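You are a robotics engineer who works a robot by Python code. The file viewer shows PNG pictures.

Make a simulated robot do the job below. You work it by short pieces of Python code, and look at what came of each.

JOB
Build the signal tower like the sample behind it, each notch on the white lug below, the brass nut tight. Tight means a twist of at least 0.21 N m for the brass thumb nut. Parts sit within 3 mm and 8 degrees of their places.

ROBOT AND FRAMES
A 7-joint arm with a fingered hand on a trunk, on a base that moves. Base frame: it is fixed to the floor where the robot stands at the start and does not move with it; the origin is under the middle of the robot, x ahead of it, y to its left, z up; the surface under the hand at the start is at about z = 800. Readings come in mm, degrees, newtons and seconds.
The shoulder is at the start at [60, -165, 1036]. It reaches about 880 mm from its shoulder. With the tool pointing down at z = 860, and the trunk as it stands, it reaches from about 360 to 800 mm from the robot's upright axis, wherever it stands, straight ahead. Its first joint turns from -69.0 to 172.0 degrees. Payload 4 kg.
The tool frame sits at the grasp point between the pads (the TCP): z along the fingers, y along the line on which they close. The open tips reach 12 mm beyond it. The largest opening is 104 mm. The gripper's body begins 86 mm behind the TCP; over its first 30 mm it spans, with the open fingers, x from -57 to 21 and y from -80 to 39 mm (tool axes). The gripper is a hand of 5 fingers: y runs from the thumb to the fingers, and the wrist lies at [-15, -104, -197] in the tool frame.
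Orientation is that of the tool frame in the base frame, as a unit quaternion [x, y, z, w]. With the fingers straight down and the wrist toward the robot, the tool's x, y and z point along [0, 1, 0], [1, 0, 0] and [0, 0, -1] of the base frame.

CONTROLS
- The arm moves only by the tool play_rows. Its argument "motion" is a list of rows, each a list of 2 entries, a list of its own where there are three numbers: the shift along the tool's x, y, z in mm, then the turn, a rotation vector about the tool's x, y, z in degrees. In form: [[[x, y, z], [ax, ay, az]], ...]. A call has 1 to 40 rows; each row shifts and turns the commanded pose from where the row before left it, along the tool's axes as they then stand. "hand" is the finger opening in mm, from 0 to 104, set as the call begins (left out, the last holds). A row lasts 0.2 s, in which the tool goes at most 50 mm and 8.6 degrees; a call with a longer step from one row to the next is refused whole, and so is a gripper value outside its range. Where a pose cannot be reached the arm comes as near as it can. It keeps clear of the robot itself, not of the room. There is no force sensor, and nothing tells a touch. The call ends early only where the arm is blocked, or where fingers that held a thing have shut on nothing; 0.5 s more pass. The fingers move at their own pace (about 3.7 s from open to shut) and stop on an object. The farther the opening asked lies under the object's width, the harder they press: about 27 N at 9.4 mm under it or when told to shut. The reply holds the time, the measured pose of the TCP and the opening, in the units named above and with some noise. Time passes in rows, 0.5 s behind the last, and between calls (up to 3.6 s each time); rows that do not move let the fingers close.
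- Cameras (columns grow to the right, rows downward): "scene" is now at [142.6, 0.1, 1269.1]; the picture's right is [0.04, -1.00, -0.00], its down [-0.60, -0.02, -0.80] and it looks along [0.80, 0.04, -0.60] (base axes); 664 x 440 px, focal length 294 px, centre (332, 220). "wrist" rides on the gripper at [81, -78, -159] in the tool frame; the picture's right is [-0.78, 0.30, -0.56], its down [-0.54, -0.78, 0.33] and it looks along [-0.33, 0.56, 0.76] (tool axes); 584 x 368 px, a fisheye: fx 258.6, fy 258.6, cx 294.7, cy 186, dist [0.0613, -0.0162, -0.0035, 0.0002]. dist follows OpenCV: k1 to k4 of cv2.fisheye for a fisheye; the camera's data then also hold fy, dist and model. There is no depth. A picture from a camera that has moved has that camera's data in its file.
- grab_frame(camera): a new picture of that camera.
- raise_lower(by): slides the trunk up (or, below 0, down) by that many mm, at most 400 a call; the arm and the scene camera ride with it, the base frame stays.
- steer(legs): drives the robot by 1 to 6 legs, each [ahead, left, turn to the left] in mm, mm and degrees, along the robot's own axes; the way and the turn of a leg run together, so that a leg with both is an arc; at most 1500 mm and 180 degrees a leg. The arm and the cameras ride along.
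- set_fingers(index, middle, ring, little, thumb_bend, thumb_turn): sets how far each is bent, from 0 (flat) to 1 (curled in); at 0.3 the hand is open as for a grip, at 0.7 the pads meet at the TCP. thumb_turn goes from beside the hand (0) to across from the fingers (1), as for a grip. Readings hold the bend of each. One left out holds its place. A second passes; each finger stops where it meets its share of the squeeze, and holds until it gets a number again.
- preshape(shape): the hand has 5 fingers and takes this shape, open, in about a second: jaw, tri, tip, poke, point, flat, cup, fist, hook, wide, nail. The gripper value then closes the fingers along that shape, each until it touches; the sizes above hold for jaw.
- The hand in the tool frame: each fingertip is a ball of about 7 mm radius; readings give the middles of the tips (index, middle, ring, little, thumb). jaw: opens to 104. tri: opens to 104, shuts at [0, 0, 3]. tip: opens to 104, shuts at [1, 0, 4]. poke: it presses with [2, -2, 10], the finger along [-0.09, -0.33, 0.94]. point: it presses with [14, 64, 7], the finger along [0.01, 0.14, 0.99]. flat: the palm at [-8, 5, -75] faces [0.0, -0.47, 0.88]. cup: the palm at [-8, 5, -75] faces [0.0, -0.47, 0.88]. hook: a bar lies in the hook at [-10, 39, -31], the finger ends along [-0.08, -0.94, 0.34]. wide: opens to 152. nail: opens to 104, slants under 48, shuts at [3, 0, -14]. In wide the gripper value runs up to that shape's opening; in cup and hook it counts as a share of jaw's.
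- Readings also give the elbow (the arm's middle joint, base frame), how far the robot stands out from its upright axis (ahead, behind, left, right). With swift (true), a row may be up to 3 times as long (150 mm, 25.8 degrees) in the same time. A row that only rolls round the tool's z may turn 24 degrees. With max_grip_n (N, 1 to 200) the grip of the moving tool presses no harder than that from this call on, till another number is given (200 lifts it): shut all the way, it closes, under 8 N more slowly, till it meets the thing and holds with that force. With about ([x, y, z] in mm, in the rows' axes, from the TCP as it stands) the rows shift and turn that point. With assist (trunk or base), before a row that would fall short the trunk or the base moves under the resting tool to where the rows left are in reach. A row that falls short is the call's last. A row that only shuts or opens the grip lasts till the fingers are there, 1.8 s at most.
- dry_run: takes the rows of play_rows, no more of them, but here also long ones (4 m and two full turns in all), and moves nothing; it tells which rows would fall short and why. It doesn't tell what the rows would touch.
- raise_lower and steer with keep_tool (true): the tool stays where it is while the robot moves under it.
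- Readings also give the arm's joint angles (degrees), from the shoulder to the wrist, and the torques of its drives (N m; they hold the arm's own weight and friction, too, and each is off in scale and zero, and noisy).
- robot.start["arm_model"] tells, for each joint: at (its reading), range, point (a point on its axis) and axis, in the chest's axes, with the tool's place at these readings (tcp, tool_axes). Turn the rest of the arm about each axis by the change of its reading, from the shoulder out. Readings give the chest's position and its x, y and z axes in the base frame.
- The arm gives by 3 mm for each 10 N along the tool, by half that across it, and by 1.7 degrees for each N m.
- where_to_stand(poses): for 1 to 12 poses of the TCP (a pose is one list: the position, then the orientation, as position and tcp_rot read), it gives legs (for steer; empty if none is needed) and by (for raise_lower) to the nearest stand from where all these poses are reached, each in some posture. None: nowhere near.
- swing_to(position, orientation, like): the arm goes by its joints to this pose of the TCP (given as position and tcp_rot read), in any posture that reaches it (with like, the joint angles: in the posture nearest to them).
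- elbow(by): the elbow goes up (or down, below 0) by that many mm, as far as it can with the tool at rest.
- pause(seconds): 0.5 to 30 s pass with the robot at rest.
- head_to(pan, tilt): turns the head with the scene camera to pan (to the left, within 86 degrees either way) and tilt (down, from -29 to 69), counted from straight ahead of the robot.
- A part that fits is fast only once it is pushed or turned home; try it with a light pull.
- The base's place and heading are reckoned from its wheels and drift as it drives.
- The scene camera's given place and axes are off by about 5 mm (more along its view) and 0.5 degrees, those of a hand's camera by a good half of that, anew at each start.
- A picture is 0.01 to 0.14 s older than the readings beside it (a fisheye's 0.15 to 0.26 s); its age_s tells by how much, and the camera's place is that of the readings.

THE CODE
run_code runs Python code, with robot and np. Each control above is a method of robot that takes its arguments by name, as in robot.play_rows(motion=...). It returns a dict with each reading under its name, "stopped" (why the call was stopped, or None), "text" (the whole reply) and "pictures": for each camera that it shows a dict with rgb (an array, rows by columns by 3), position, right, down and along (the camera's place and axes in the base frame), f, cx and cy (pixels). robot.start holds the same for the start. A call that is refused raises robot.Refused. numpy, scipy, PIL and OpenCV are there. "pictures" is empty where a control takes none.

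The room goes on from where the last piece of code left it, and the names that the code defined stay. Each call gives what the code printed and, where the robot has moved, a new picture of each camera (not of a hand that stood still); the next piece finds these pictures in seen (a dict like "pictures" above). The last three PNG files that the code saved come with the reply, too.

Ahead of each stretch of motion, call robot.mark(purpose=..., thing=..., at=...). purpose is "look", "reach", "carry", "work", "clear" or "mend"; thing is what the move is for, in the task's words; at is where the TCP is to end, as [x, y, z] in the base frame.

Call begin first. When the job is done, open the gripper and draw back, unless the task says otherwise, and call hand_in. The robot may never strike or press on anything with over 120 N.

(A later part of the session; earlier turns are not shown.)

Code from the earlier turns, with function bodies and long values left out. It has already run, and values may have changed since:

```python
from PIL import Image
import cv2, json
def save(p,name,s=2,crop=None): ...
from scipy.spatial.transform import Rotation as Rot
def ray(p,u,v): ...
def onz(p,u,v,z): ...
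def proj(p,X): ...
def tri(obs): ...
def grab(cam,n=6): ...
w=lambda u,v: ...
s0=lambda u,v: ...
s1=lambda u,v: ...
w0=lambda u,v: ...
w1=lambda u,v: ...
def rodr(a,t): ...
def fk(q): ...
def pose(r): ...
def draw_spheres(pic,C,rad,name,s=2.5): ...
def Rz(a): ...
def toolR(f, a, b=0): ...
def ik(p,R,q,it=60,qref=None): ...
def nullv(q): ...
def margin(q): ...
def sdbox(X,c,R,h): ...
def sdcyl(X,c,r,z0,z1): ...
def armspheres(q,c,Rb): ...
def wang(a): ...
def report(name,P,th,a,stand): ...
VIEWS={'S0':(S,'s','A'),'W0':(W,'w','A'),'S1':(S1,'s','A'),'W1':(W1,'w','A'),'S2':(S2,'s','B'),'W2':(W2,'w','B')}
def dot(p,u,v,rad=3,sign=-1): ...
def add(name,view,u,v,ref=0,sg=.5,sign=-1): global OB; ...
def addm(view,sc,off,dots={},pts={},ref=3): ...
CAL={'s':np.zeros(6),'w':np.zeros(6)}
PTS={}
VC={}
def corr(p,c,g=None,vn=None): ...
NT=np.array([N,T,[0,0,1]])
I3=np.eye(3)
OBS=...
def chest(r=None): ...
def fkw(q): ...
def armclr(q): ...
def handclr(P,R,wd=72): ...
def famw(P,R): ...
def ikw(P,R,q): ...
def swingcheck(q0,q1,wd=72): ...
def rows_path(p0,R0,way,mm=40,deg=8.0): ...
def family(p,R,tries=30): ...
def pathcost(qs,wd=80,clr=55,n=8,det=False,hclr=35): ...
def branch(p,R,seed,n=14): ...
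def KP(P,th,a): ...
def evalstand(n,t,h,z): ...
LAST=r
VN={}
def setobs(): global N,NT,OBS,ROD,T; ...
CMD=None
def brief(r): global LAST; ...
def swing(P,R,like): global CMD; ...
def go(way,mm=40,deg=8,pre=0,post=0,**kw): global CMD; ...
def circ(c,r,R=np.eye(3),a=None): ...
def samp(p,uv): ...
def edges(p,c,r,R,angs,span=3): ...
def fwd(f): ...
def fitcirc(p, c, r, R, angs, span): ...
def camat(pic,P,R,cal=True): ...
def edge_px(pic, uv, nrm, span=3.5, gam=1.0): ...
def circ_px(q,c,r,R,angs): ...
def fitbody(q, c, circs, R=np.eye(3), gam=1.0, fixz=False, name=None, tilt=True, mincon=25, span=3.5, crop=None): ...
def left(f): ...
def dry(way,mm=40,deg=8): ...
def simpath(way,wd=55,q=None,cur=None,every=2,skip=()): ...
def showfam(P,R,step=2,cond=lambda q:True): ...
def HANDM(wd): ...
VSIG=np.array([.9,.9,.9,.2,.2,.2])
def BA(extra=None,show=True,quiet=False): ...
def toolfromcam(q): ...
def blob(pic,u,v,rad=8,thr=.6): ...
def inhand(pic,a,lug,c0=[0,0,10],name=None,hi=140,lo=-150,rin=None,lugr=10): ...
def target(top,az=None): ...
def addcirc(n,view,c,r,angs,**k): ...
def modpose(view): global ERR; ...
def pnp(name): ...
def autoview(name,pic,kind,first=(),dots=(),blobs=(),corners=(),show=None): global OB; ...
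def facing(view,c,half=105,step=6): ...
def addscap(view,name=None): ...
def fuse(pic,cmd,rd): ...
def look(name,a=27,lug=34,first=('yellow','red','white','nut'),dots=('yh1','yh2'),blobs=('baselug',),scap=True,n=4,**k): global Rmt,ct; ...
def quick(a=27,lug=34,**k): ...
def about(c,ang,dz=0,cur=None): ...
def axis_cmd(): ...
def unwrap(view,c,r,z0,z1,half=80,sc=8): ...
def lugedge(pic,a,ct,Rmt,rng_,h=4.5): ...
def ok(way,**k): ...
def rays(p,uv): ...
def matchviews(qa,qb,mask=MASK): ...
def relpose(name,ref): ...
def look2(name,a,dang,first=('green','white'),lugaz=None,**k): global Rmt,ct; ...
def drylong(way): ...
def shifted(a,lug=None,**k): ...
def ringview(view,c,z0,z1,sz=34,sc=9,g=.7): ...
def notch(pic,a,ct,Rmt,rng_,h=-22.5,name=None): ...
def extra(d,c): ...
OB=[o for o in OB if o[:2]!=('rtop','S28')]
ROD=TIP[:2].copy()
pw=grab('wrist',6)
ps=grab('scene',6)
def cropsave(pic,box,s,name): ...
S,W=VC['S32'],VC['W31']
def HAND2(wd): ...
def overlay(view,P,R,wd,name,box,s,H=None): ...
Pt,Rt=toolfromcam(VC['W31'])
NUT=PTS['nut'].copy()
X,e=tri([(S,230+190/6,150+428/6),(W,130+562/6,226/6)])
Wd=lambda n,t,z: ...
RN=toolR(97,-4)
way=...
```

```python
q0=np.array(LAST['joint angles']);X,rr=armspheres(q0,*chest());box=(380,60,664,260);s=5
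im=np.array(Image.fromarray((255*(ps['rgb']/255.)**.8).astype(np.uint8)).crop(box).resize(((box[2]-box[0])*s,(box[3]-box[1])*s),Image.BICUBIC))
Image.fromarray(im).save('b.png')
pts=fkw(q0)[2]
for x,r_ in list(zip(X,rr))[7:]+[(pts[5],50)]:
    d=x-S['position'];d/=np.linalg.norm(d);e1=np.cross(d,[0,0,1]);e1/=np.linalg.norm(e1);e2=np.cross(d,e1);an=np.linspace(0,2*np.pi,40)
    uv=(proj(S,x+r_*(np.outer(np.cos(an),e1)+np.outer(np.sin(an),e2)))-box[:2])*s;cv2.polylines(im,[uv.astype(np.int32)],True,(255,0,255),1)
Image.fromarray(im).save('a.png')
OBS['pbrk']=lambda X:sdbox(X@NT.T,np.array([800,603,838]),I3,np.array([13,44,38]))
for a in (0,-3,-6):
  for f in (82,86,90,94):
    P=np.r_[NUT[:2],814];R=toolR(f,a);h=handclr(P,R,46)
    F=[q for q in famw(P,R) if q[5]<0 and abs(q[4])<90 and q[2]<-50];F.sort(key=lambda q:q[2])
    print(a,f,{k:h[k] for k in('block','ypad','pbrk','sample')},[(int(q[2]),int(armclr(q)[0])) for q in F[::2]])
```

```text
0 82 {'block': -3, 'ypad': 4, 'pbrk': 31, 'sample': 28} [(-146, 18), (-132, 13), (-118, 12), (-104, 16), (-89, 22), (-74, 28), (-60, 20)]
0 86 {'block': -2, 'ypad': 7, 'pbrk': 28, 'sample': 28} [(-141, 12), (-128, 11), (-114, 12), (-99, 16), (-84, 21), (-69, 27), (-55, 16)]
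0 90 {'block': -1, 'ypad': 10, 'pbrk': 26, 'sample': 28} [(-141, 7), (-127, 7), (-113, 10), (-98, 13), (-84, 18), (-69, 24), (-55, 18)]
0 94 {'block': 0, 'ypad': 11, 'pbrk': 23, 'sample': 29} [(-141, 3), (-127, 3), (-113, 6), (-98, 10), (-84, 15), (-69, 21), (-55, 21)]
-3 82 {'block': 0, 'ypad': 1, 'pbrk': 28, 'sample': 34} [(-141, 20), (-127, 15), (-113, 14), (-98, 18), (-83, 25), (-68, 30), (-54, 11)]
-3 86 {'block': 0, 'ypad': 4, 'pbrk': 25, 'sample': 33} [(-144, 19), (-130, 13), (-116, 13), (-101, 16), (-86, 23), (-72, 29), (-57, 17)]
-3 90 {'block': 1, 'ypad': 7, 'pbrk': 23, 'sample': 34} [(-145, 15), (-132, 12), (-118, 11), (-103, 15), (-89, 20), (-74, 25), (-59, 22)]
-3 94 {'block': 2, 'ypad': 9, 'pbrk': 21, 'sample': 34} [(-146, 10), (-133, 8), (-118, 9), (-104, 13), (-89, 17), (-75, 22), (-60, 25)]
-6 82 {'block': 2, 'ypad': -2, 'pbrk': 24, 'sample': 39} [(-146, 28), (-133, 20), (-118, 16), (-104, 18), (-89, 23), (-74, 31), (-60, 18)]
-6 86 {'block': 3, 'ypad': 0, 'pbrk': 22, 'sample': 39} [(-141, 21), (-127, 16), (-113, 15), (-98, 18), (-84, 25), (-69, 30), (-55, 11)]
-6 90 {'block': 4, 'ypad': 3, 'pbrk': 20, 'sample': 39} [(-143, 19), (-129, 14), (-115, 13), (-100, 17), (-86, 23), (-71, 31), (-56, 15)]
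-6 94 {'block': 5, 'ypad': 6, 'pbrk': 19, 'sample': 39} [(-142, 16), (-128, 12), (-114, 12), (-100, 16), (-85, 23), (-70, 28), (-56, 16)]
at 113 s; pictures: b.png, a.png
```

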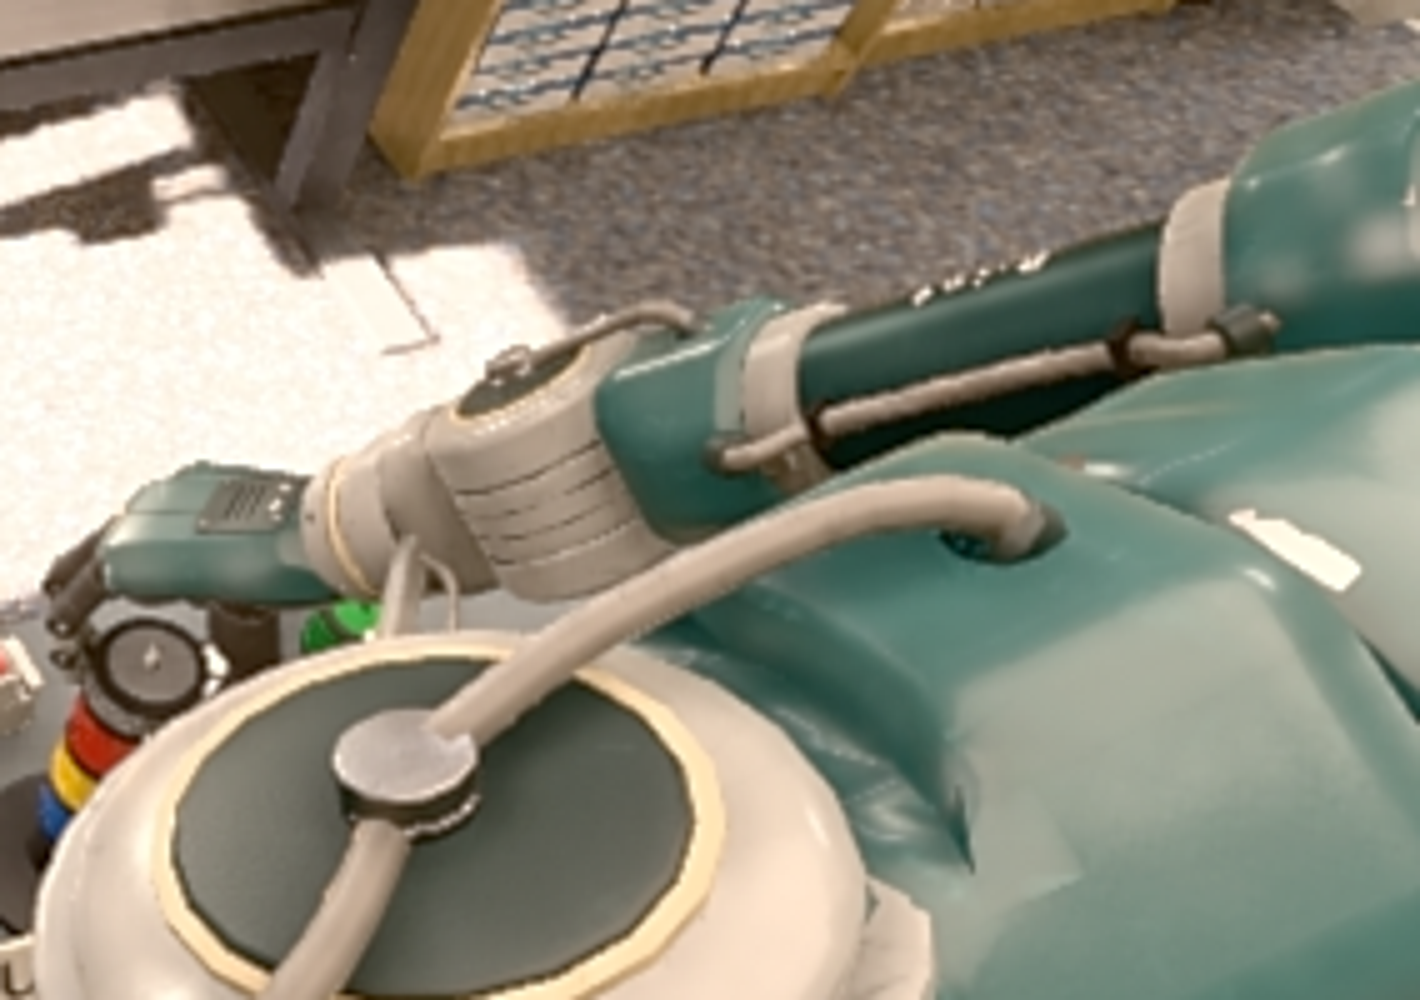

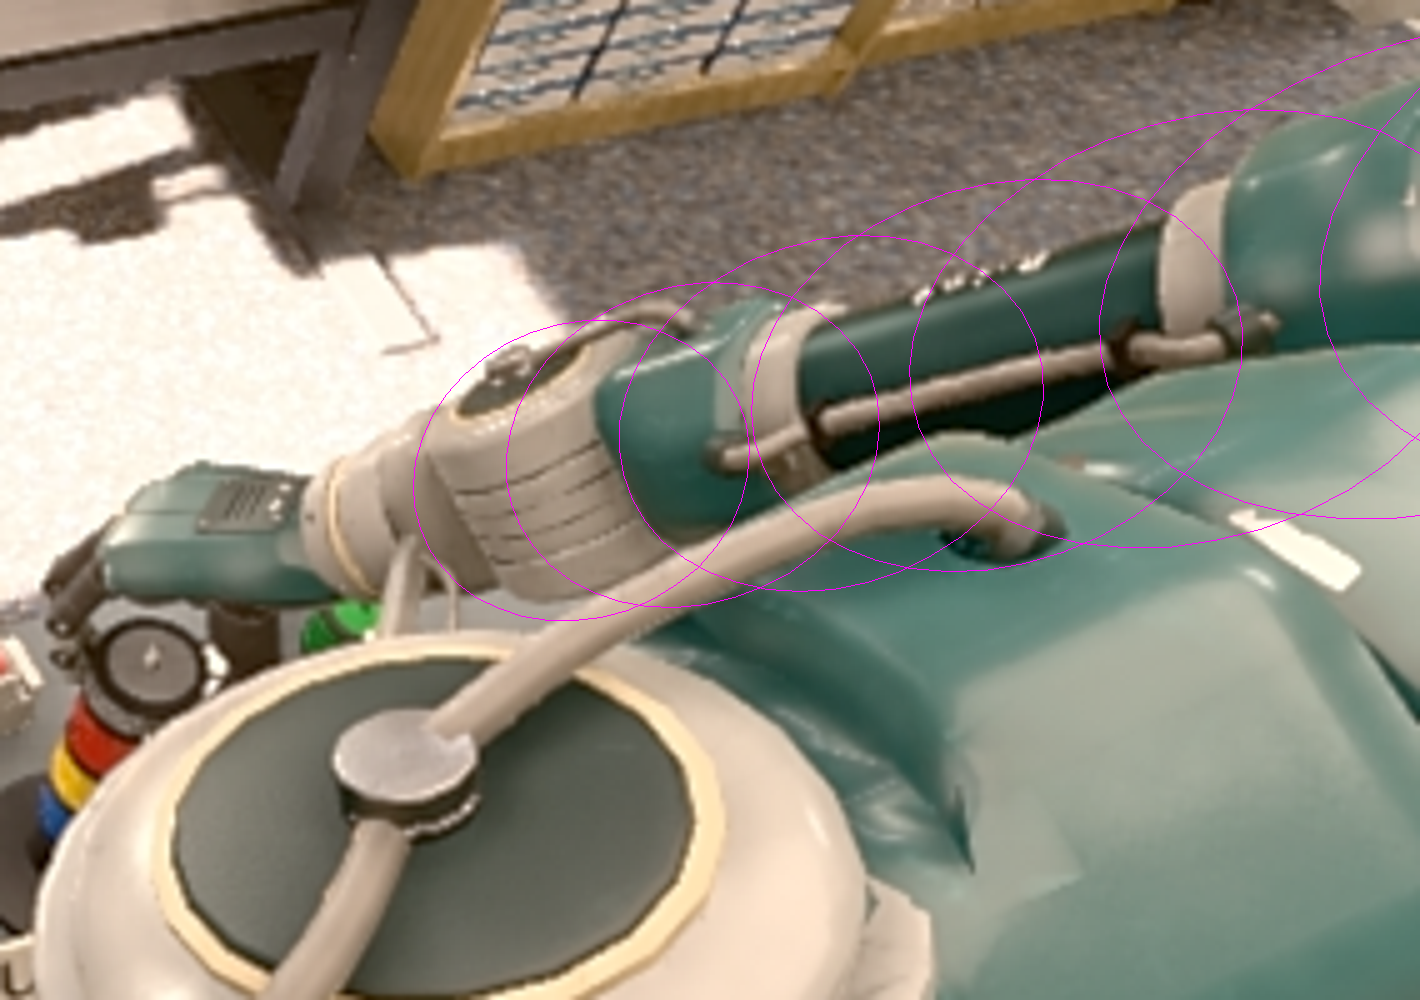

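```python
RN=toolR(92,-2)
for n in (750,790):
    way=[(CMD[0]+[0,0,45],CMD[1],20),(Wd(675+(n-675)*.5,230,1095),toolR(108,0)),(Wd(n,330,1115),toolR(95,0)),(Wd(n,440,1115),toolR(85,-2)),(Wd((n+745)/2,505,1070),toolR(82,-2)),(Wd(744,503,980),toolR(86,-2)),(Wd(743,495,905),RN,25)]
    q=simpath(way,60,skip=('tower',),every=3)
    ok(way)
```

```text
[ 674.  195. 1022.] [  55.  123. -111.  118.  -11.    7.   82.] m 23 rod 25 arm 140 card
[ 674.  195. 1045.] [  50.  126. -106.  120.  -10.    8.   84.] m 21 rod 29 arm 162 card
[ 693.  212. 1070.] [ 42. 126. -96. 123.  -7.   5.  90.] m 20 rod 34 arm 189 card
[ 713.  230. 1095.] [ 33. 127. -85. 125.  -3.   2.  96.] m 19 rod 60 arm 217 card
[ 731.  280. 1105.] [ 20. 126. -69. 130.   5. -10. 102.] m 14 sample 51 arm 232 card
[ 750.  330. 1115.] [  6. 125. -51. 133.  17. -22. 105.] m 11 sample 38 arm 246 card
[ 750.  385. 1115.] [ -7. 122. -31. 136.  28. -37. 106.] m 7 sample 32 arm 231 sample
[ 750.  440. 1115.] [-26. 118.  -4. 136.  38. -54. 107.] m 7 sample 41 arm 222 sample
[ 749.  472. 1092.] [-43. 121.  11. 134.  37. -58. 114.] m 9 sample 53 arm 202 sample
[ 748.  505. 1070.] [-55. 128.  20. 131.  37. -61. 122.] m 10 sample 56 arm 188 sample
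[ 746.  504. 1025.] [-65. 129.  21. 127.  28. -60. 127.] m 1 sample 43 arm 148 sample
[744. 503. 980.] [-74. 131.  23. 123.  21. -59. 131.] m -8 sample 38 arm 108 sample
[744. 499. 942.] [-81. 132.  24. 118.  14. -56. 133.] m -14 sample 32 arm 75 sample
[743. 495. 905.] [-88. 133.  25. 113.   8. -54. 135.] m -21 sample 29 arm 45 sample
20 every row is in reach
[ 674.  195. 1022.] [  55.  123. -111.  118.  -11.    7.   82.] m 23 rod 25 arm 140 card
[ 674.  195. 1045.] [  50.  126. -106.  120.  -10.    8.   84.] m 21 rod 29 arm 162 card
[ 703.  212. 1070.] [ 40. 125. -94. 121.  -7.   5.  91.] m 21 rod 33 arm 192 card
[ 733.  230. 1095.] [ 30. 125. -81. 122.  -2.   3.  98.] m 21 rod 64 arm 223 card
[ 761.  280. 1105.] [ 13. 124. -63. 125.   6.  -8. 105.] m 19 sample 63 arm 242 card
[ 790.  330. 1115.] [ -4. 126. -43. 125.  18. -17. 109.] m 18 sample 47 arm 239 sample
[ 790.  385. 1115.] [-16. 127. -25. 129.  27. -29. 112.] m 15 sample 32 arm 226 sample
[ 790.  440. 1115.] [-30. 131.  -7. 129.  37. -40. 116.] m 15 sample 39 arm 222 sample
[ 779.  472. 1092.] [-41. 132.   4. 129.  36. -47. 122.] m 15 sample 50 arm 203 sample
[ 768.  505. 1070.] [-51. 136.  13. 127.  37. -53. 128.] m 10 sample 62 arm 189 sample
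[ 756.  504. 1025.] [-61. 135.  15. 126.  28. -55. 133.] m 4 sample 43 arm 149 sample
[744. 503. 980.] [-71. 136.  17. 123.  20. -57. 137.] m -5 sample 38 arm 111 sample
[744. 499. 942.] [-78. 136.  18. 118.  13. -55. 139.] m -12 sample 32 arm 77 sample
[743. 495. 905.] [-85. 137.  20. 113.   7. -53. 141.] m -19 sample 29 arm 47 sample
22 every row is in reach
at 113 s; pictures: scene, wrist
```

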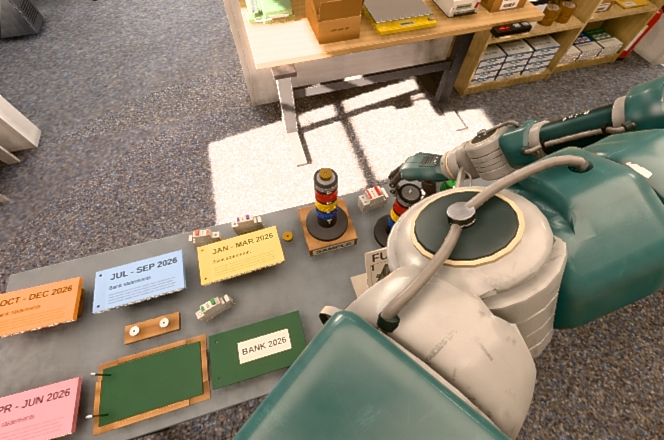

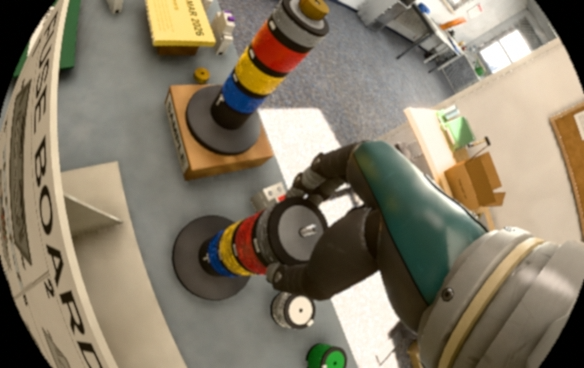

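```python
P1=Wd(690,205,1115);R1=toolR(112,0)
q1=simpath([(CMD[0]+[0,0,45],CMD[1],20),(P1,R1)],60,skip=('tower',),every=6)
# run the descent backwards from the wanted final posture
Pf=np.r_[NUT[:2],814];P2=Wd(748,503,1100);R2=toolR(88,-2)
for qf0 in ([28,56,-80,97,0,-51,90],[43,56,-100,97,0,-51,102]):
    qf,_=ikw(Pf,RN,np.array(qf0,float));print('final',qf.round(0),armclr(qf))
    q2=simpath([(Wd(743,495,905),RN),(P2,R2)],50,q=qf,cur=(Pf,RN),every=3)
    swingcheck(q1,q2,60)
```

```text
[ 674.  195. 1045.] [  50.  126. -106.  120.  -10.    8.   84.] m 21 rod 29 arm 162 card
[ 690.  205. 1115.] [ 38. 133. -89. 124.  -6.  11.  93.] m 13 rod 79 arm 231 card
final [ 27.  56. -78.  97.   0. -52.  95.] (np.float64(21.81543316338859), 'sample')
[743. 497. 860.] [ 29.  60. -77. 105.   5. -56.  92.] m 38 ypad 11 arm 24 sample
[743. 495. 905.] [ 32.  65. -76. 113.   9. -60.  90.] m 31 ypad 26 arm 37 sample
[ 746.  499. 1002.] [ 39.  71. -71. 125.  21. -70.  85.] m 18 sample 37 arm 107 sample
[ 748.  503. 1100.] [ 49.  75. -64. 133.  36. -81.  80.] m 11 sample 76 arm 190 sample
[ 690.  205. 1115.] z [-0. -0. -1.] rod 79 arm 231 card
[ 732.  247. 1104.] z [ 0.1  0.  -1. ] rod 74 arm 216 card
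[ 764.  289. 1097.] z [ 0.2  0.  -1. ] sample 55 arm 205 card
[ 786.  330. 1093.] z [ 0.2  0.  -1. ] sample 33 arm 199 card
[ 797.  370. 1090.] z [ 0.2  0.  -1. ] sample 3 arm 186 sample
[ 798.  408. 1089.] z [ 0.2  0.  -1. ] sample 0 arm 171 sample
[ 790.  444. 1090.] z [ 0.1  0.  -1. ] sample 20 arm 168 sample
[ 772.  476. 1093.] z [ 0.1 -0.  -1. ] sample 50 arm 174 sample
[ 748.  503. 1100.] z [-0. -0. -1.] sample 76 arm 190 sample
final [ 42.  56. -98.  97.   1. -52. 106.] (np.float64(14.96071319365268), 'sample')
[743. 497. 860.] [ 46.  61. -98. 105.   5. -56. 103.] m 38 ypad 11 arm 21 sample
[743. 495. 905.] [ 49.  65. -97. 113.   9. -59.  99.] m 31 ypad 26 arm 38 sample
[ 746.  499. 1002.] [ 58.  72. -93. 125.  22. -68.  91.] m 18 sample 37 arm 109 sample
[ 748.  503. 1100.] [ 69.  76. -86. 133.  38. -78.  85.] m 11 sample 76 arm 193 sample
[ 690.  205. 1115.] z [-0. -0. -1.] rod 79 arm 231 card
[ 727.  245. 1101.] z [ 0.1  0.  -1. ] rod 69 arm 210 card
[ 756.  285. 1091.] z [ 0.1  0.1 -1. ] sample 52 arm 196 card
[ 776.  326. 1084.] z [ 0.2  0.1 -1. ] sample 32 arm 188 card
[ 787.  366. 1081.] z [ 0.2  0.1 -1. ] sample -6 arm 184 sample
[ 788.  405. 1080.] z [ 0.2  0.1 -1. ] sample -8 arm 167 sample
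[ 782.  442. 1082.] z [ 0.1  0.1 -1. ] sample 16 arm 165 sample
[ 768.  475. 1089.] z [ 0.1  0.  -1. ] sample 50 arm 174 sample
[ 748.  503. 1100.] z [-0. -0. -1.] sample 76 arm 193 sample
at 113 s; pictures: none, as the robot has not moved
```

```python
P1=Wd(690,205,1150);R1=toolR(112,0)
robot.mark(purpose='clear',thing='grey cap',at=P1.tolist())
go([],pre=1,hand=68)
go([(CMD[0]+[0,0,40],CMD[1],20),(P1,R1)])
P2=Wd(748,503,1140);R2=toolR(88,-2)
qf,_=ikw(Pf,RN,np.array([28,56,-80,97,0,-51,90.]))
q2=simpath([(Wd(743,495,905),RN),(P2,R2)],50,q=qf,cur=(Pf,RN),every=6)
swingcheck(LAST['joint angles'],q2,68)
```

```text
t 114.6 stopped None pos [701.8   0.7 997.9] err [-0.1  1.  -1.6] rot err [0.06, 0.02, 0.32] w 68.8
  q [  60.9  121.7 -117.3  116.5  -11.3    5.9   79.9] m 25 arm 118 card tips [[9.4, 40.9, 4.0], [-7.5, 40.9, 3.6], [-0.2, -43.2, 3.1]] tq [-1.27, 7.32, 4.18, -0.3, -0.04, 0.1, 0.2] chest [360.9, 383.2, 1385.6]
t 116.3 stopped None pos [ 720.     7.2 1150. ] err [0.2 1.8 0. ] rot err [-0.19, 0.13, 0.27] w 68.3
  q [ 35.7 139.2 -85.1 126.2  -7.4  15.2  97.8] m 7 arm 265 card tips [[9.4, 40.9, 4.0], [-7.5, 40.9, 3.6], [0.3, -42.6, 2.5]] tq [-0.01, 10.21, 3.57, -2.53, 0.11, -0.13, 0.14] chest [361.2, 383.3, 1385.4]
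[743. 495. 905.] [ 32.  65. -76. 113.   9. -60.  90.] m 30 ypad 26 arm 37 sample
[ 748.  503. 1140.] [ 54.  76. -61. 135.  43. -85.  78.] m 9 sample 100 arm 222 sample
[ 687.  207. 1152.] z [ 0. -0. -1.] rod 116 arm 265 card
[ 735.  251. 1142.] z [ 0.1  0.  -1. ] sample 96 arm 246 card
[ 772.  293. 1137.] z [ 0.2  0.  -1. ] sample 85 arm 233 card
[ 797.  334. 1134.] z [ 0.3  0.  -1. ] sample 55 arm 226 card
[ 810.  373. 1132.] z [ 0.3  0.  -1. ] sample 40 arm 213 sample
[ 810.  411. 1131.] z [ 0.2  0.  -1. ] sample 39 arm 200 sample
[ 799.  446. 1131.] z [ 0.2  0.  -1. ] sample 49 arm 199 sample
[ 777.  477. 1133.] z [ 0.1  0.  -1. ] sample 71 arm 208 sample
[ 748.  503. 1140.] z [-0. -0. -1.] sample 100 arm 222 sample
at 116 s; pictures: scene, wrist
```

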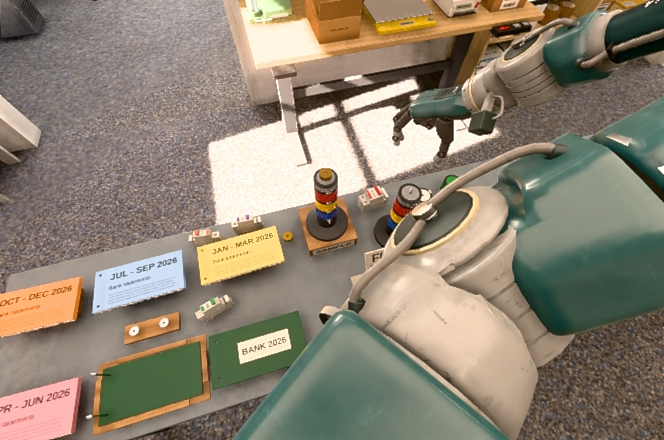

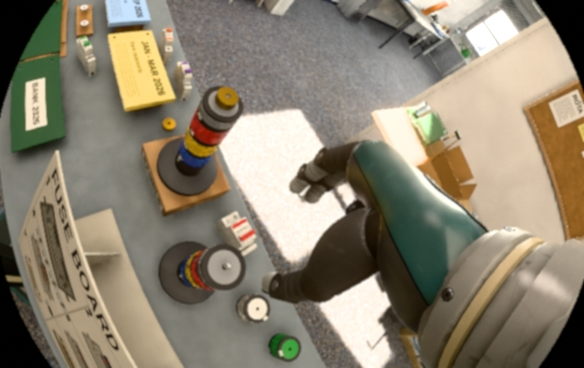

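```python
pic=fuse(grab('wrist',4),CMD,LAST);autoview('W33',pic,'w',('white','nut','green'));addcirc('disc','W33',PTS['disc'],60,np.r_[90:250:6]);print(pnp('W33'))
fitbody(VC['W33'],np.r_[ROD,1010],[(0,20.82,np.r_[0:360:6])],tilt=False)
ps33=grab('scene',4);cropsave(ps33,(375,70,515,180),9,'c.png')
robot.mark(purpose='reach',thing='brass nut',at=Pf.tolist())
swing(P2,R2,q2)
way=[(Wd(744,500,980),toolR(90,-2)),(Wd(743,495,905),RN,25)]
simpath(way+[(Pf,RN)],46,every=3);ok(way)
```

```text
W33 {'white': [0.0, 0.0], 'nut': [-0.1, 0.0], 'green': [0.0, -0.1]}
centre [701.57, -2.17, 804.04] axis lean deg [0.0, 0.0] scale 1.22 [(27, -0.01, 0.09)]
{'white': [-0.0, 0.1], 'nut': [-0.1, 0.1], 'green': [-0.0, -0.0], 'disc': [0.0, -0.0]}
centre [701.75, -2.63, 1010.09] axis lean deg [0.0, 0.0]  [(60, 0.01, 0.05)]
t 119.7 stopped None pos [ 858.4  275.3 1139.7] err [ 0.2 -0.3 -0.3] rot err [-0.1, 0.13, 0.05] w 68.3
  q [ 52.8  75.7 -59.7 135.7  43.  -86.2  78. ] m 8 arm 221 card tips [[9.4, 40.9, 4.0], [-7.5, 40.9, 3.6], [0.3, -42.6, 2.5]] tq [9.81, 6.67, 5.98, 0.49, -0.93, 0.12, 0.23] chest [362.3, 383.1, 1385.4]
[ 746.  502. 1060.] [ 44.  74. -66. 131.  30. -76.  82.] m 13 sample 51 arm 156 sample
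[744. 500. 980.] [ 36.  70. -72. 123.  18. -69.  87.] m 20 sample 35 arm 90 sample
[744. 498. 942.] [ 34.  68. -73. 119.  13. -64.  88.] m 25 sample 31 arm 61 sample
[743. 495. 905.] [ 31.  65. -75. 113.   9. -60.  90.] m 30 ypad 25 arm 37 sample
[743. 497. 860.] [ 28.  61. -76. 106.   4. -57.  92.] m 38 ypad 9 arm 24 sample
[743. 498. 814.] [ 26.  56. -77.  97.  -0. -52.  95.] m 46 block 0 arm 21 sample
9 every row is in reach
at 120 s; pictures: scene, wrist, c.png
```

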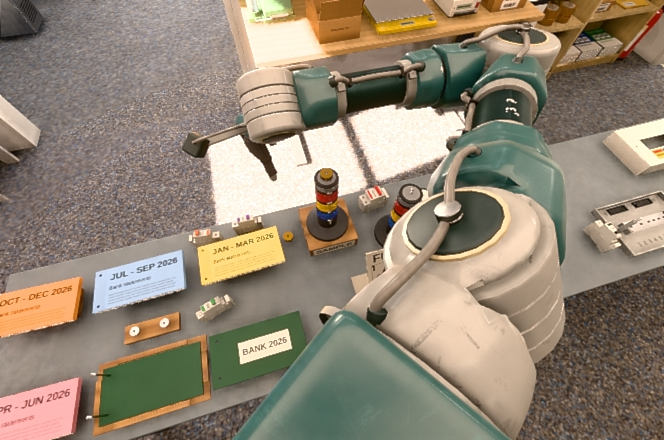

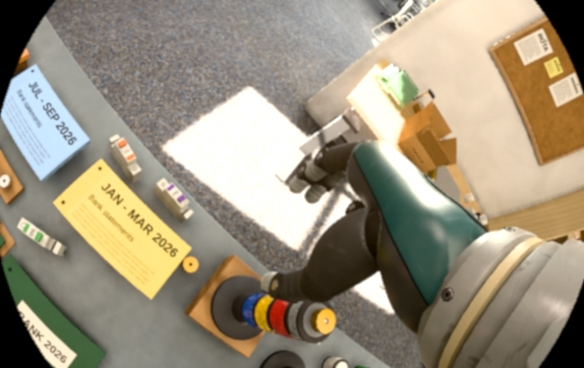

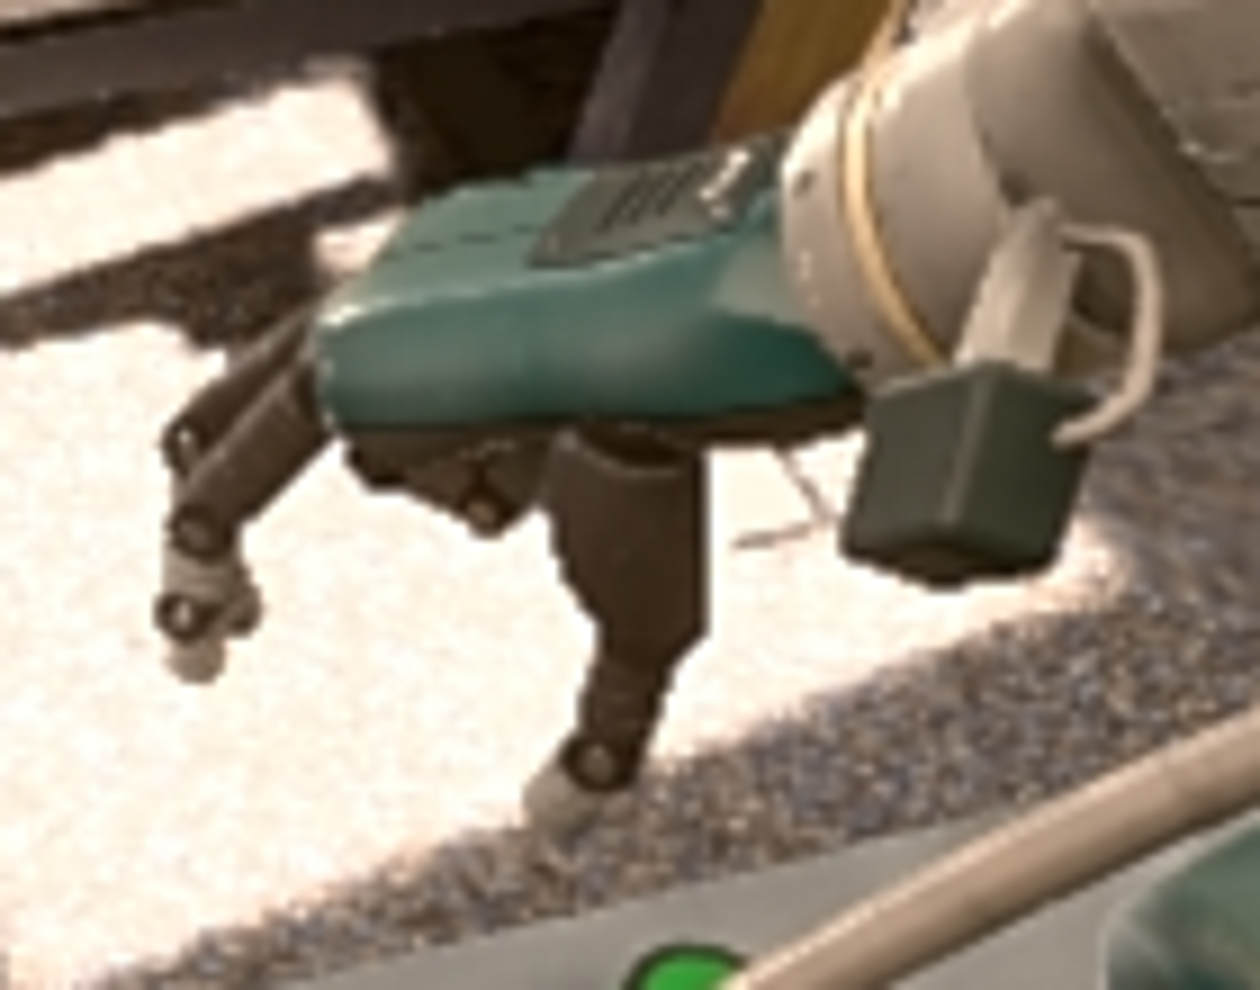

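```python
pic=fuse(grab('wrist',4),CMD,LAST);autoview('W34',pic,'w',('nut','yh1','yh2'),dots=('sample',))
cropsave(pic,(160,230,360,368),7,'c.png')
go([(Wd(744,500,985),toolR(90,-2)),(Wd(743,496,915),RN,25)],hand=46)
pic=fuse(grab('wrist',4),CMD,LAST);autoview('W35',pic,'w',('nut','yh1','yh2'));save(pic,'a.png',3)
Pt,Rt=toolfromcam(VC['W35']);print('true-cmd',Pt-CMD[0],np.degrees(Rot.from_matrix(Rt@CMD[1].T).as_rotvec()))
simpath([(Pf,RN)],46,every=1)
ps=grab('scene',3);cropsave(ps,(220,130,440,300),6,'b.png')
```

```text
W34 {'nut': [-0.1, 0.2], 'yh1': [0.2, -0.1], 'yh2': [0.0, 0.0], 'sample': [-0.0, -0.6]}
t 121.6 stopped None pos [851.2 269.8 913.7] err [-0.3 -0.4 -1.3] rot err [-0.11, 0.03, 0.11] w 44.9
  q [ 30.5  65.7 -73.7 115.2   9.2 -61.7  89.1] m 28 arm 46 sample tips [[8.9, 30.8, 4.0], [-8.3, 30.0, 4.2], [-0.3, -31.6, 3.5]] tq [9.59, 8.85, 5.57, 2.3, -0.96, 0.05, 0.16] chest [363.0, 384.1, 1386.5]
W35 {'nut': [0.1, 0.0], 'yh1': [0.1, 0.2], 'yh2': [-0.2, -0.2]}
true-cmd [-0.9  0.   3.2] [0.  0.1 0. ]
[743. 496. 898.] [ 30.  64. -74. 112.   8. -60.  90.] m 31 ypad 19 arm 35 sample
[743. 497. 881.] [ 29.  63. -75. 109.   6. -58.  91.] m 34 ypad 9 arm 29 sample
[743. 497. 864.] [ 28.  61. -75. 106.   5. -57.  92.] m 37 ypad 9 arm 26 sample
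[743. 498. 848.] [ 27.  59. -75. 103.   3. -55.  93.] m 40 ypad 10 arm 22 sample
[743. 498. 831.] [ 26.  57. -76. 100.   1. -54.  93.] m 43 ypad 13 arm 21 sample
[743. 498. 814.] [ 25.  56. -76.  97.  -0. -52.  94.] m 46 block 0 arm 22 sample
at 122 s; pictures: scene, wrist, c.png, a.png, b.png
```

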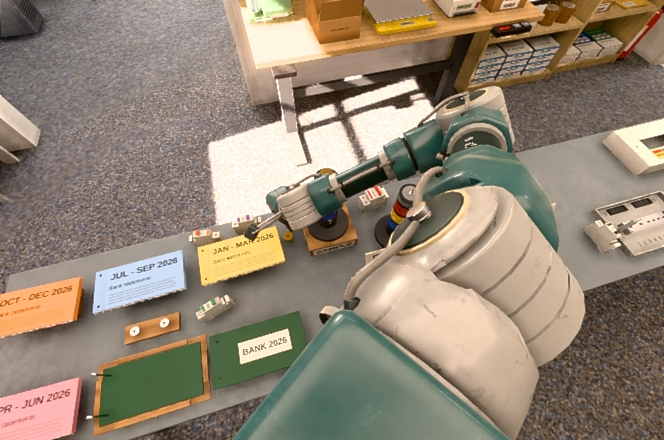

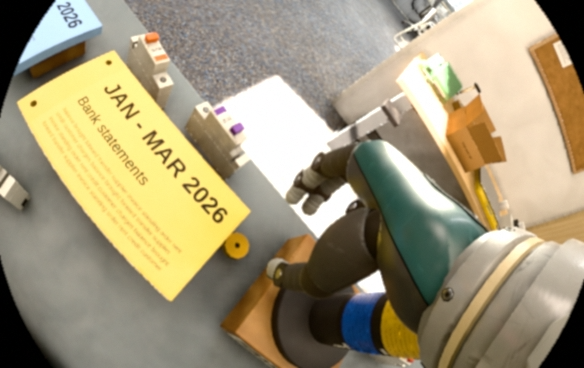

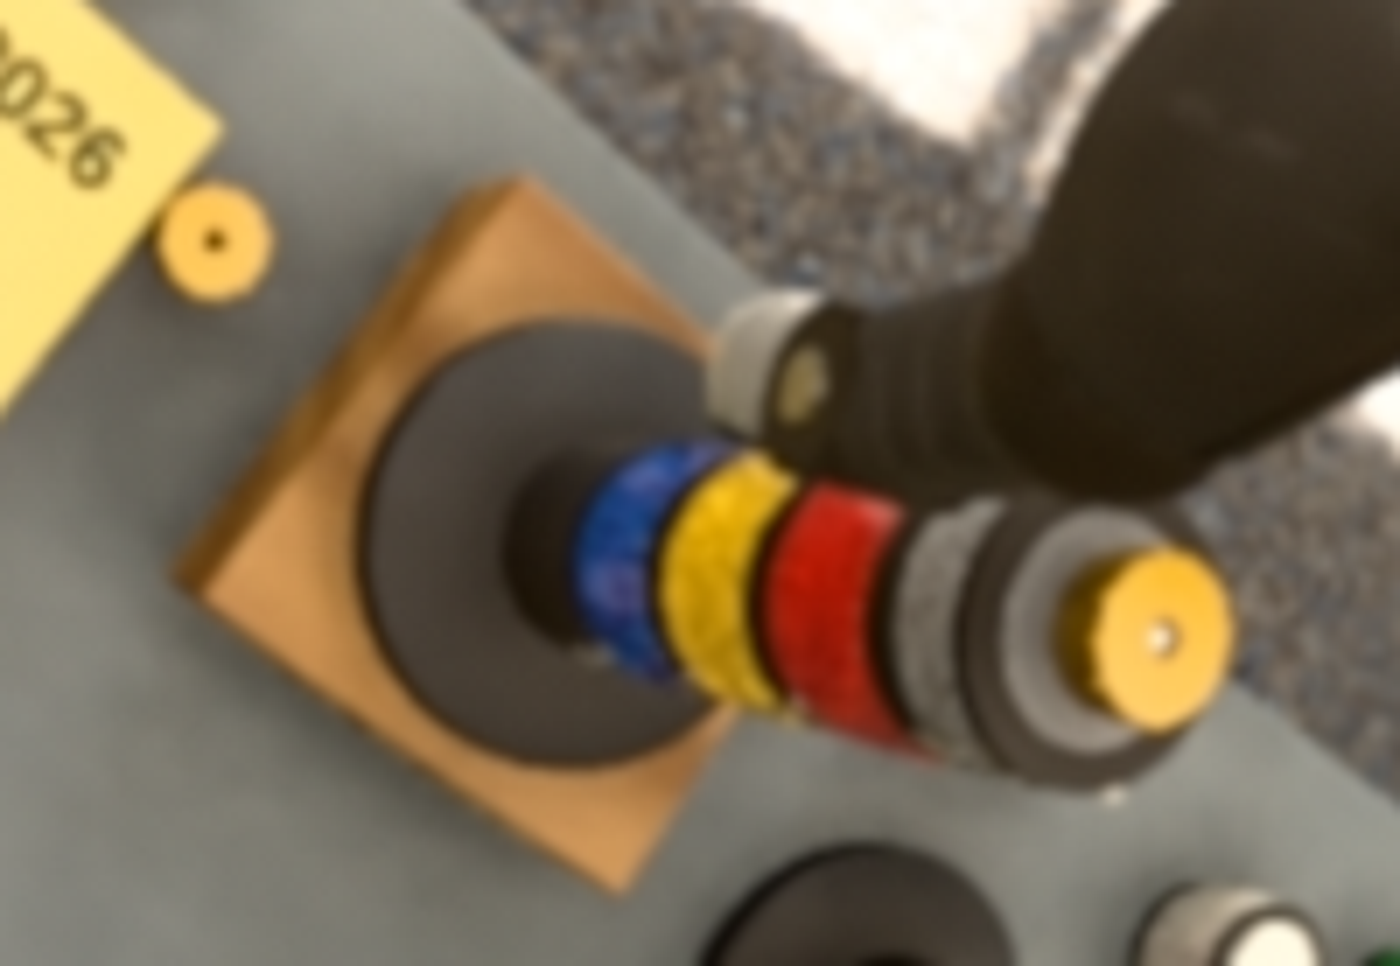

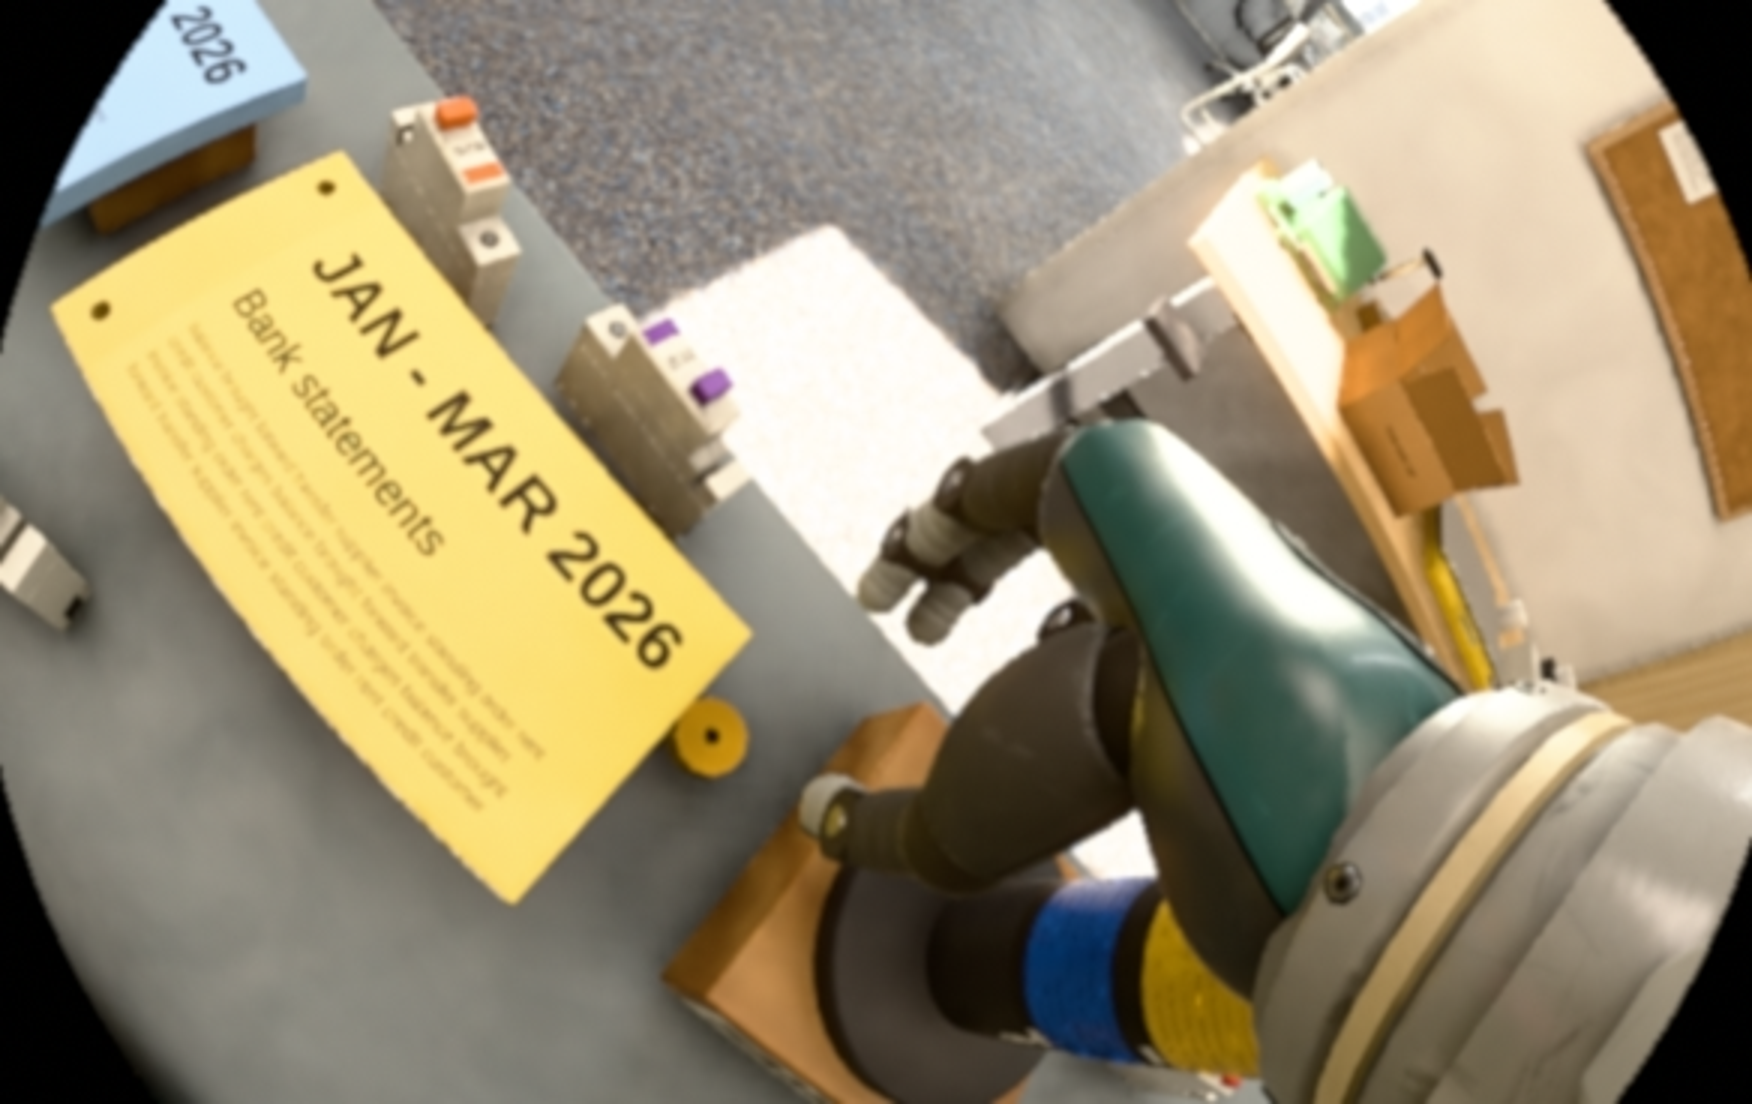

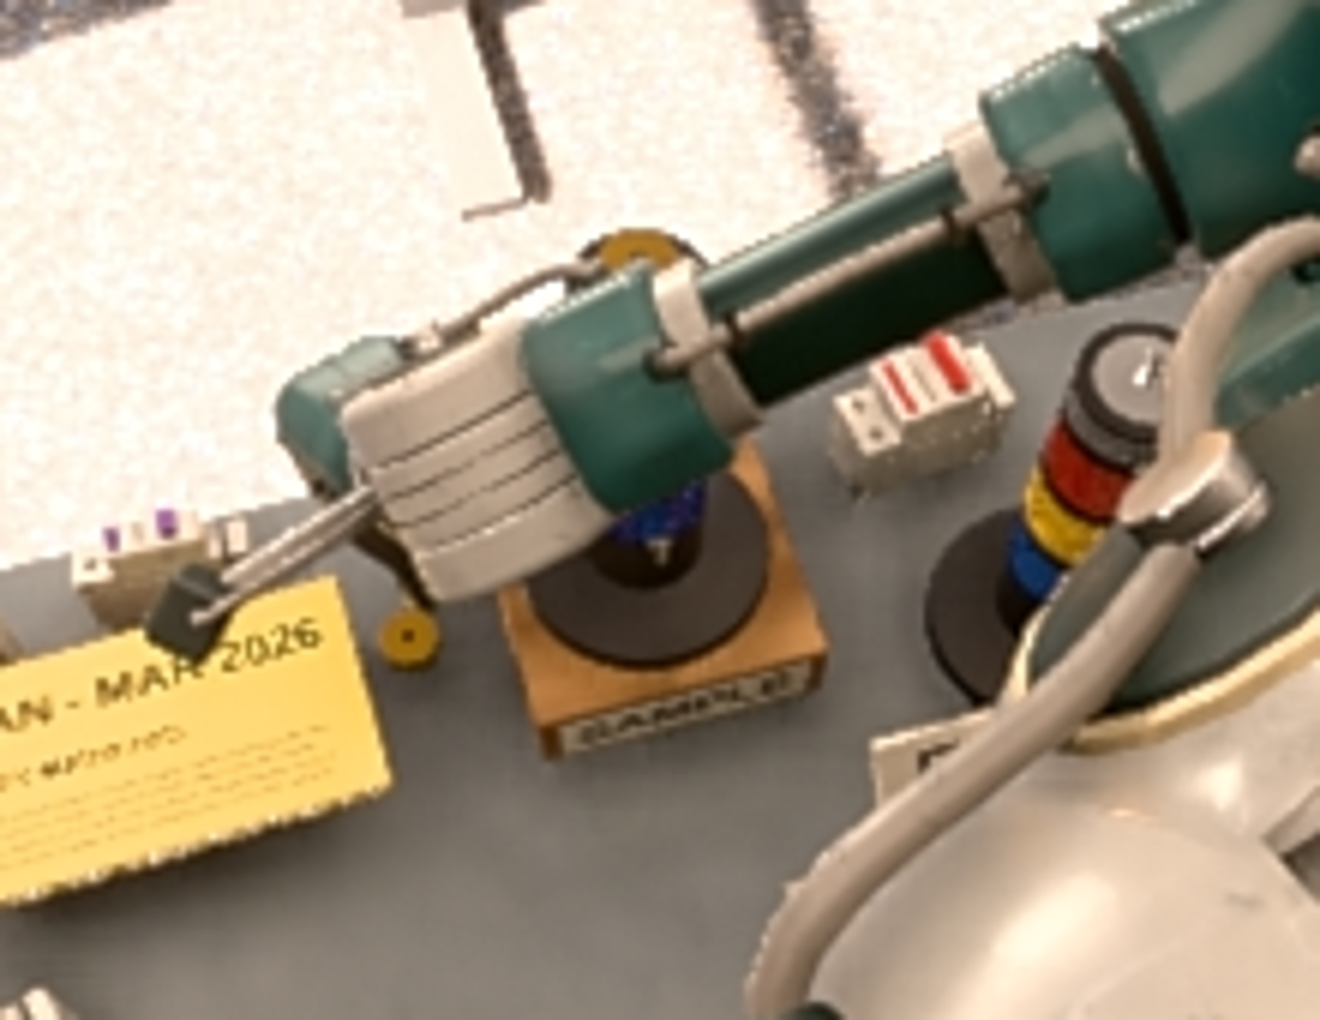

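```python
print(VSIG)
print([(o[1]) for o in OB if o[0]=='nut'],[(o[1]) for o in OB if o[0]=='yh1'])
autoview('S33',ps33,'s',('nut','yh1','yh2'),dots=('sample',))
Pt,Rt=toolfromcam(VC['W33'])
X,e=tri([(VC['S33'],375+483/9,70+513/9),(VC['W33'],1066/3,622/3)]);print('ring PIP',(Rt.T@(X-Pt)).round(1),e)
X,e=tri([(VC['S33'],375+200/9,70+530/9),(VC['W33'],317,160)]);print('index PIP',(Rt.T@(X-Pt)).round(1),e)
```

```text
[0.9 0.9 0.9 0.2 0.2 0.2]
['S2', 'W2', 'S1', 'W1', 'W0', 'S3', 'W3', 'S7', 'S8', 'W8', 'W9', 'W10', 'W11', 'W20', 'W22', 'W23', 'W24', 'W28', 'S28', 'W29', 'S29', 'W30', 'W31', 'S32', 'W33', 'W34', 'W35'] ['S2', 'W2', 'S1', 'S3', 'W3', 'W4', 'W5', 'W7', 'S7', 'S8', 'W8', 'W9', 'W10', 'W21', 'W22', 'S28', 'S29', 'S32', 'W34', 'W35']
S33 {'nut': [-0.1, 0.1], 'yh1': [0.1, -0.0], 'yh2': [-0.0, 0.1], 'sample': [0.0, -0.5]}
ring PIP [  8.9  -6.1 -69.7] [4.1 4.1]
index PIP [ 16.3  45.1 -34.1] [2.1 2.1]
at 122 s; pictures: none, as the robot has not moved
```

```python
for v,uv in (('S33',(375+483/9,70+513/9)),('S33',(375+385/9,70+470/9)),('W33',(1066/3,622/3))):
    o,d=ray(VC[v],*uv);o=Rt.T@(o-Pt);d=Rt.T@d
    print(v,[(o+d*(x-o[0])/d[0]).round(0).tolist() for x in(-15,-20,-35)])
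PTS0={k:v.copy() for k,v in PTS.items()};CAL0={k:v.copy() for k,v in CAL.items()}
import time;t0=time.time()
for n,L in {'padFR':{'W35':(753/3,633/3),'W34':(160+226/7,230+128/7)},'padNR':{'W35':(513/3,906/3)}}.items(): pass
BA(extra,show=('nut','yh1','yh2','rod','sample','disc','white'),quiet=True);print(time.time()-t0)
for v in('W33','W34','W35'):
    Pt_,Rt_=toolfromcam(VC[v]);print(v,Pt_,VN[v].round(2))
print(CMD[0])
```

```text
S33 [[-15.0, -1.0, -43.0], [-20.0, -0.0, -39.0], [-35.0, 3.0, -26.0]]
S33 [[-15.0, 21.0, -43.0], [-20.0, 22.0, -38.0], [-35.0, 27.0, -25.0]]
W33 [[-15.0, 16.0, -48.0], [-20.0, 21.0, -42.0], [-35.0, 37.0, -24.0]]
cost 172 740 {'s': [0.49, 3.47, 2.64, -0.52, 0.42, 0.27], 'w': [-0.37, 0.29, -5.42, -0.03, -0.27, -0.13]} sd w [0.47, 0.56, 0.98, 0.06, 0.06, 0.07]
W34 4 rms 0.17 [0.86, -0.11, -0.55, -0.03, -0.04, -0.06] []
W35 3 rms 0.13 [-0.37, 0.17, 3.77, 0.06, 0.02, -0.02] []
S33 4 rms 0.17 [0.03, -0.08, 0.09, -0.04, 0.02, 0.07] []
disc [701.7  -2.3 803.5] [0.3 0.3 1.2] nt 675 193
nut [852.1 272.6 814.7] [0.5 0.4 1.2] nt 743 498
rod [ 702.    -2.2 1025.6] [0.3 0.3 1.2] nt 675 193
sample [ 814.5  161.3 1071.1] [0.5 0.5 1.2] nt 738 381
white [ 744.9 -137.5  840.5] [0.4 0.4 1.1] nt 754 75
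yh1 [904.2 489.  869.5] [0.7 0.6 1.2] nt 733 721
yh2 [825.9 507.9 869.8] [0.7 0.5 1.2] nt 652 717
5.542837381362915
W33 [ 719.4    5.8 1149.3] [-0.2 -0.1 -0.2 -0.1  0.1  0.2]
W34 [ 859.2  275.4 1139.4] [ 0.9 -0.1 -0.6 -0.  -0.  -0.1]
W35 [850.7 270.3 917.9] [-0.4  0.2  3.8  0.1  0.  -0. ]
[851.5 270.2 915. ]
at 122 s; pictures: none, as the robot has not moved
```

```python
def corner(pic,uv,w=3,ch=None):
    gr=pic['rgb'].astype(np.float32);gr=gr[...,0]-gr[...,2] if ch=='rb' else gr.mean(2)
    return cv2.cornerSubPix(np.ascontiguousarray(gr),np.float32([[np.array(uv)-.5]]),(w,w),(-1,-1),(3,30,.01))[0,0]+.5
for nm,x0 in (('padFR',Wd(751,521,871)),('padNR',Wd(647,517,871)),('blkNL',Wd(668,449,844.5)),('blkFL',Wd(807,452,844.5)),('padFL',onz(VC['W35'],343/3,151/3,870)),('padNL',onz(VC['W35'],50/3,307/3,870))):
    obs=[(VC[v],*corner(VC[v],proj(VC[v],x0))) for v in('S32','W31','W33','W34') if 5<proj(VC[v],x0)[1]<360]
    X,e=tri(obs);uv=corner(VC['W35'],proj(VC['W35'],X));q0_=corr(VIEWS['W35'][0],CAL['w'])
    print(nm,(NT@X).round(1),e.round(1),'res fit',(proj(VC['W35'],X)-uv).round(2),'res kin',(proj(q0_,X)-uv).round(2))
for o in OB:
    if o[1]=='W35': print(o[0],(proj(q0_,PTS[o[0]])-o[2:4]).round(2))
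for v in ('W34','W35'): fitbody(VC[v],PTS['nut'],[(0,14.5,np.r_[200:380:8])],fixz=True,tilt=False,span=2.5)
fitbody(VC['W34'],PTS['sample'],[(0,14.5,np.r_[0:360:8])],fixz=True,tilt=False,span=2.5)
```

```text
padFR [753.2 522.4 871.4] [0.9 0.6 1.2 0.3] res fit [ 0.9 -0.1] res kin [ 2.2 -0.8]
padNR [647.7 517.4 869.4] [1.4 1.  2.  0.1] res fit [0.  1.6] res kin [0.1 2.3]
blkNL [668.4 447.3 843.1] [3.6 0.2 1.5 2.1] res fit [-0.  0.] res kin [1. 1.]
blkFL [806.5 451.5 840.9] [2.2 4.  2.6 1.3] res fit [-0. -0.] res kin [ 1.5 -0.3]
padFL [745.5 733.3 870.2] [0.8 0.6 0.3] res fit [ 0.6 -0.3] res kin [ 0.4 -3.1]
padNL [640.2 728.7 871.3] [1.2 2.1 1. ] res fit [ 0.2 -1.5] res kin [-1.3 -4.1]
nut [ 0.9 -0.1]
yh1 [-0.3 -2.6]
yh2 [-1.6 -2.8]
centre [852.4, 272.24, 814.74] axis lean deg [0.0, 0.0] scale 1.76 [(23, -0.0, 0.05)]
centre [851.83, 272.64, 814.74] axis lean deg [0.0, 0.0] scale -3.32 [(23, 0.02, 0.06)]
centre [814.39, 159.02, 1071.1] axis lean deg [0.0, 0.0] scale 0.62 [(45, -0.01, 0.15)]
at 122 s; pictures: none, as the robot has not moved
```

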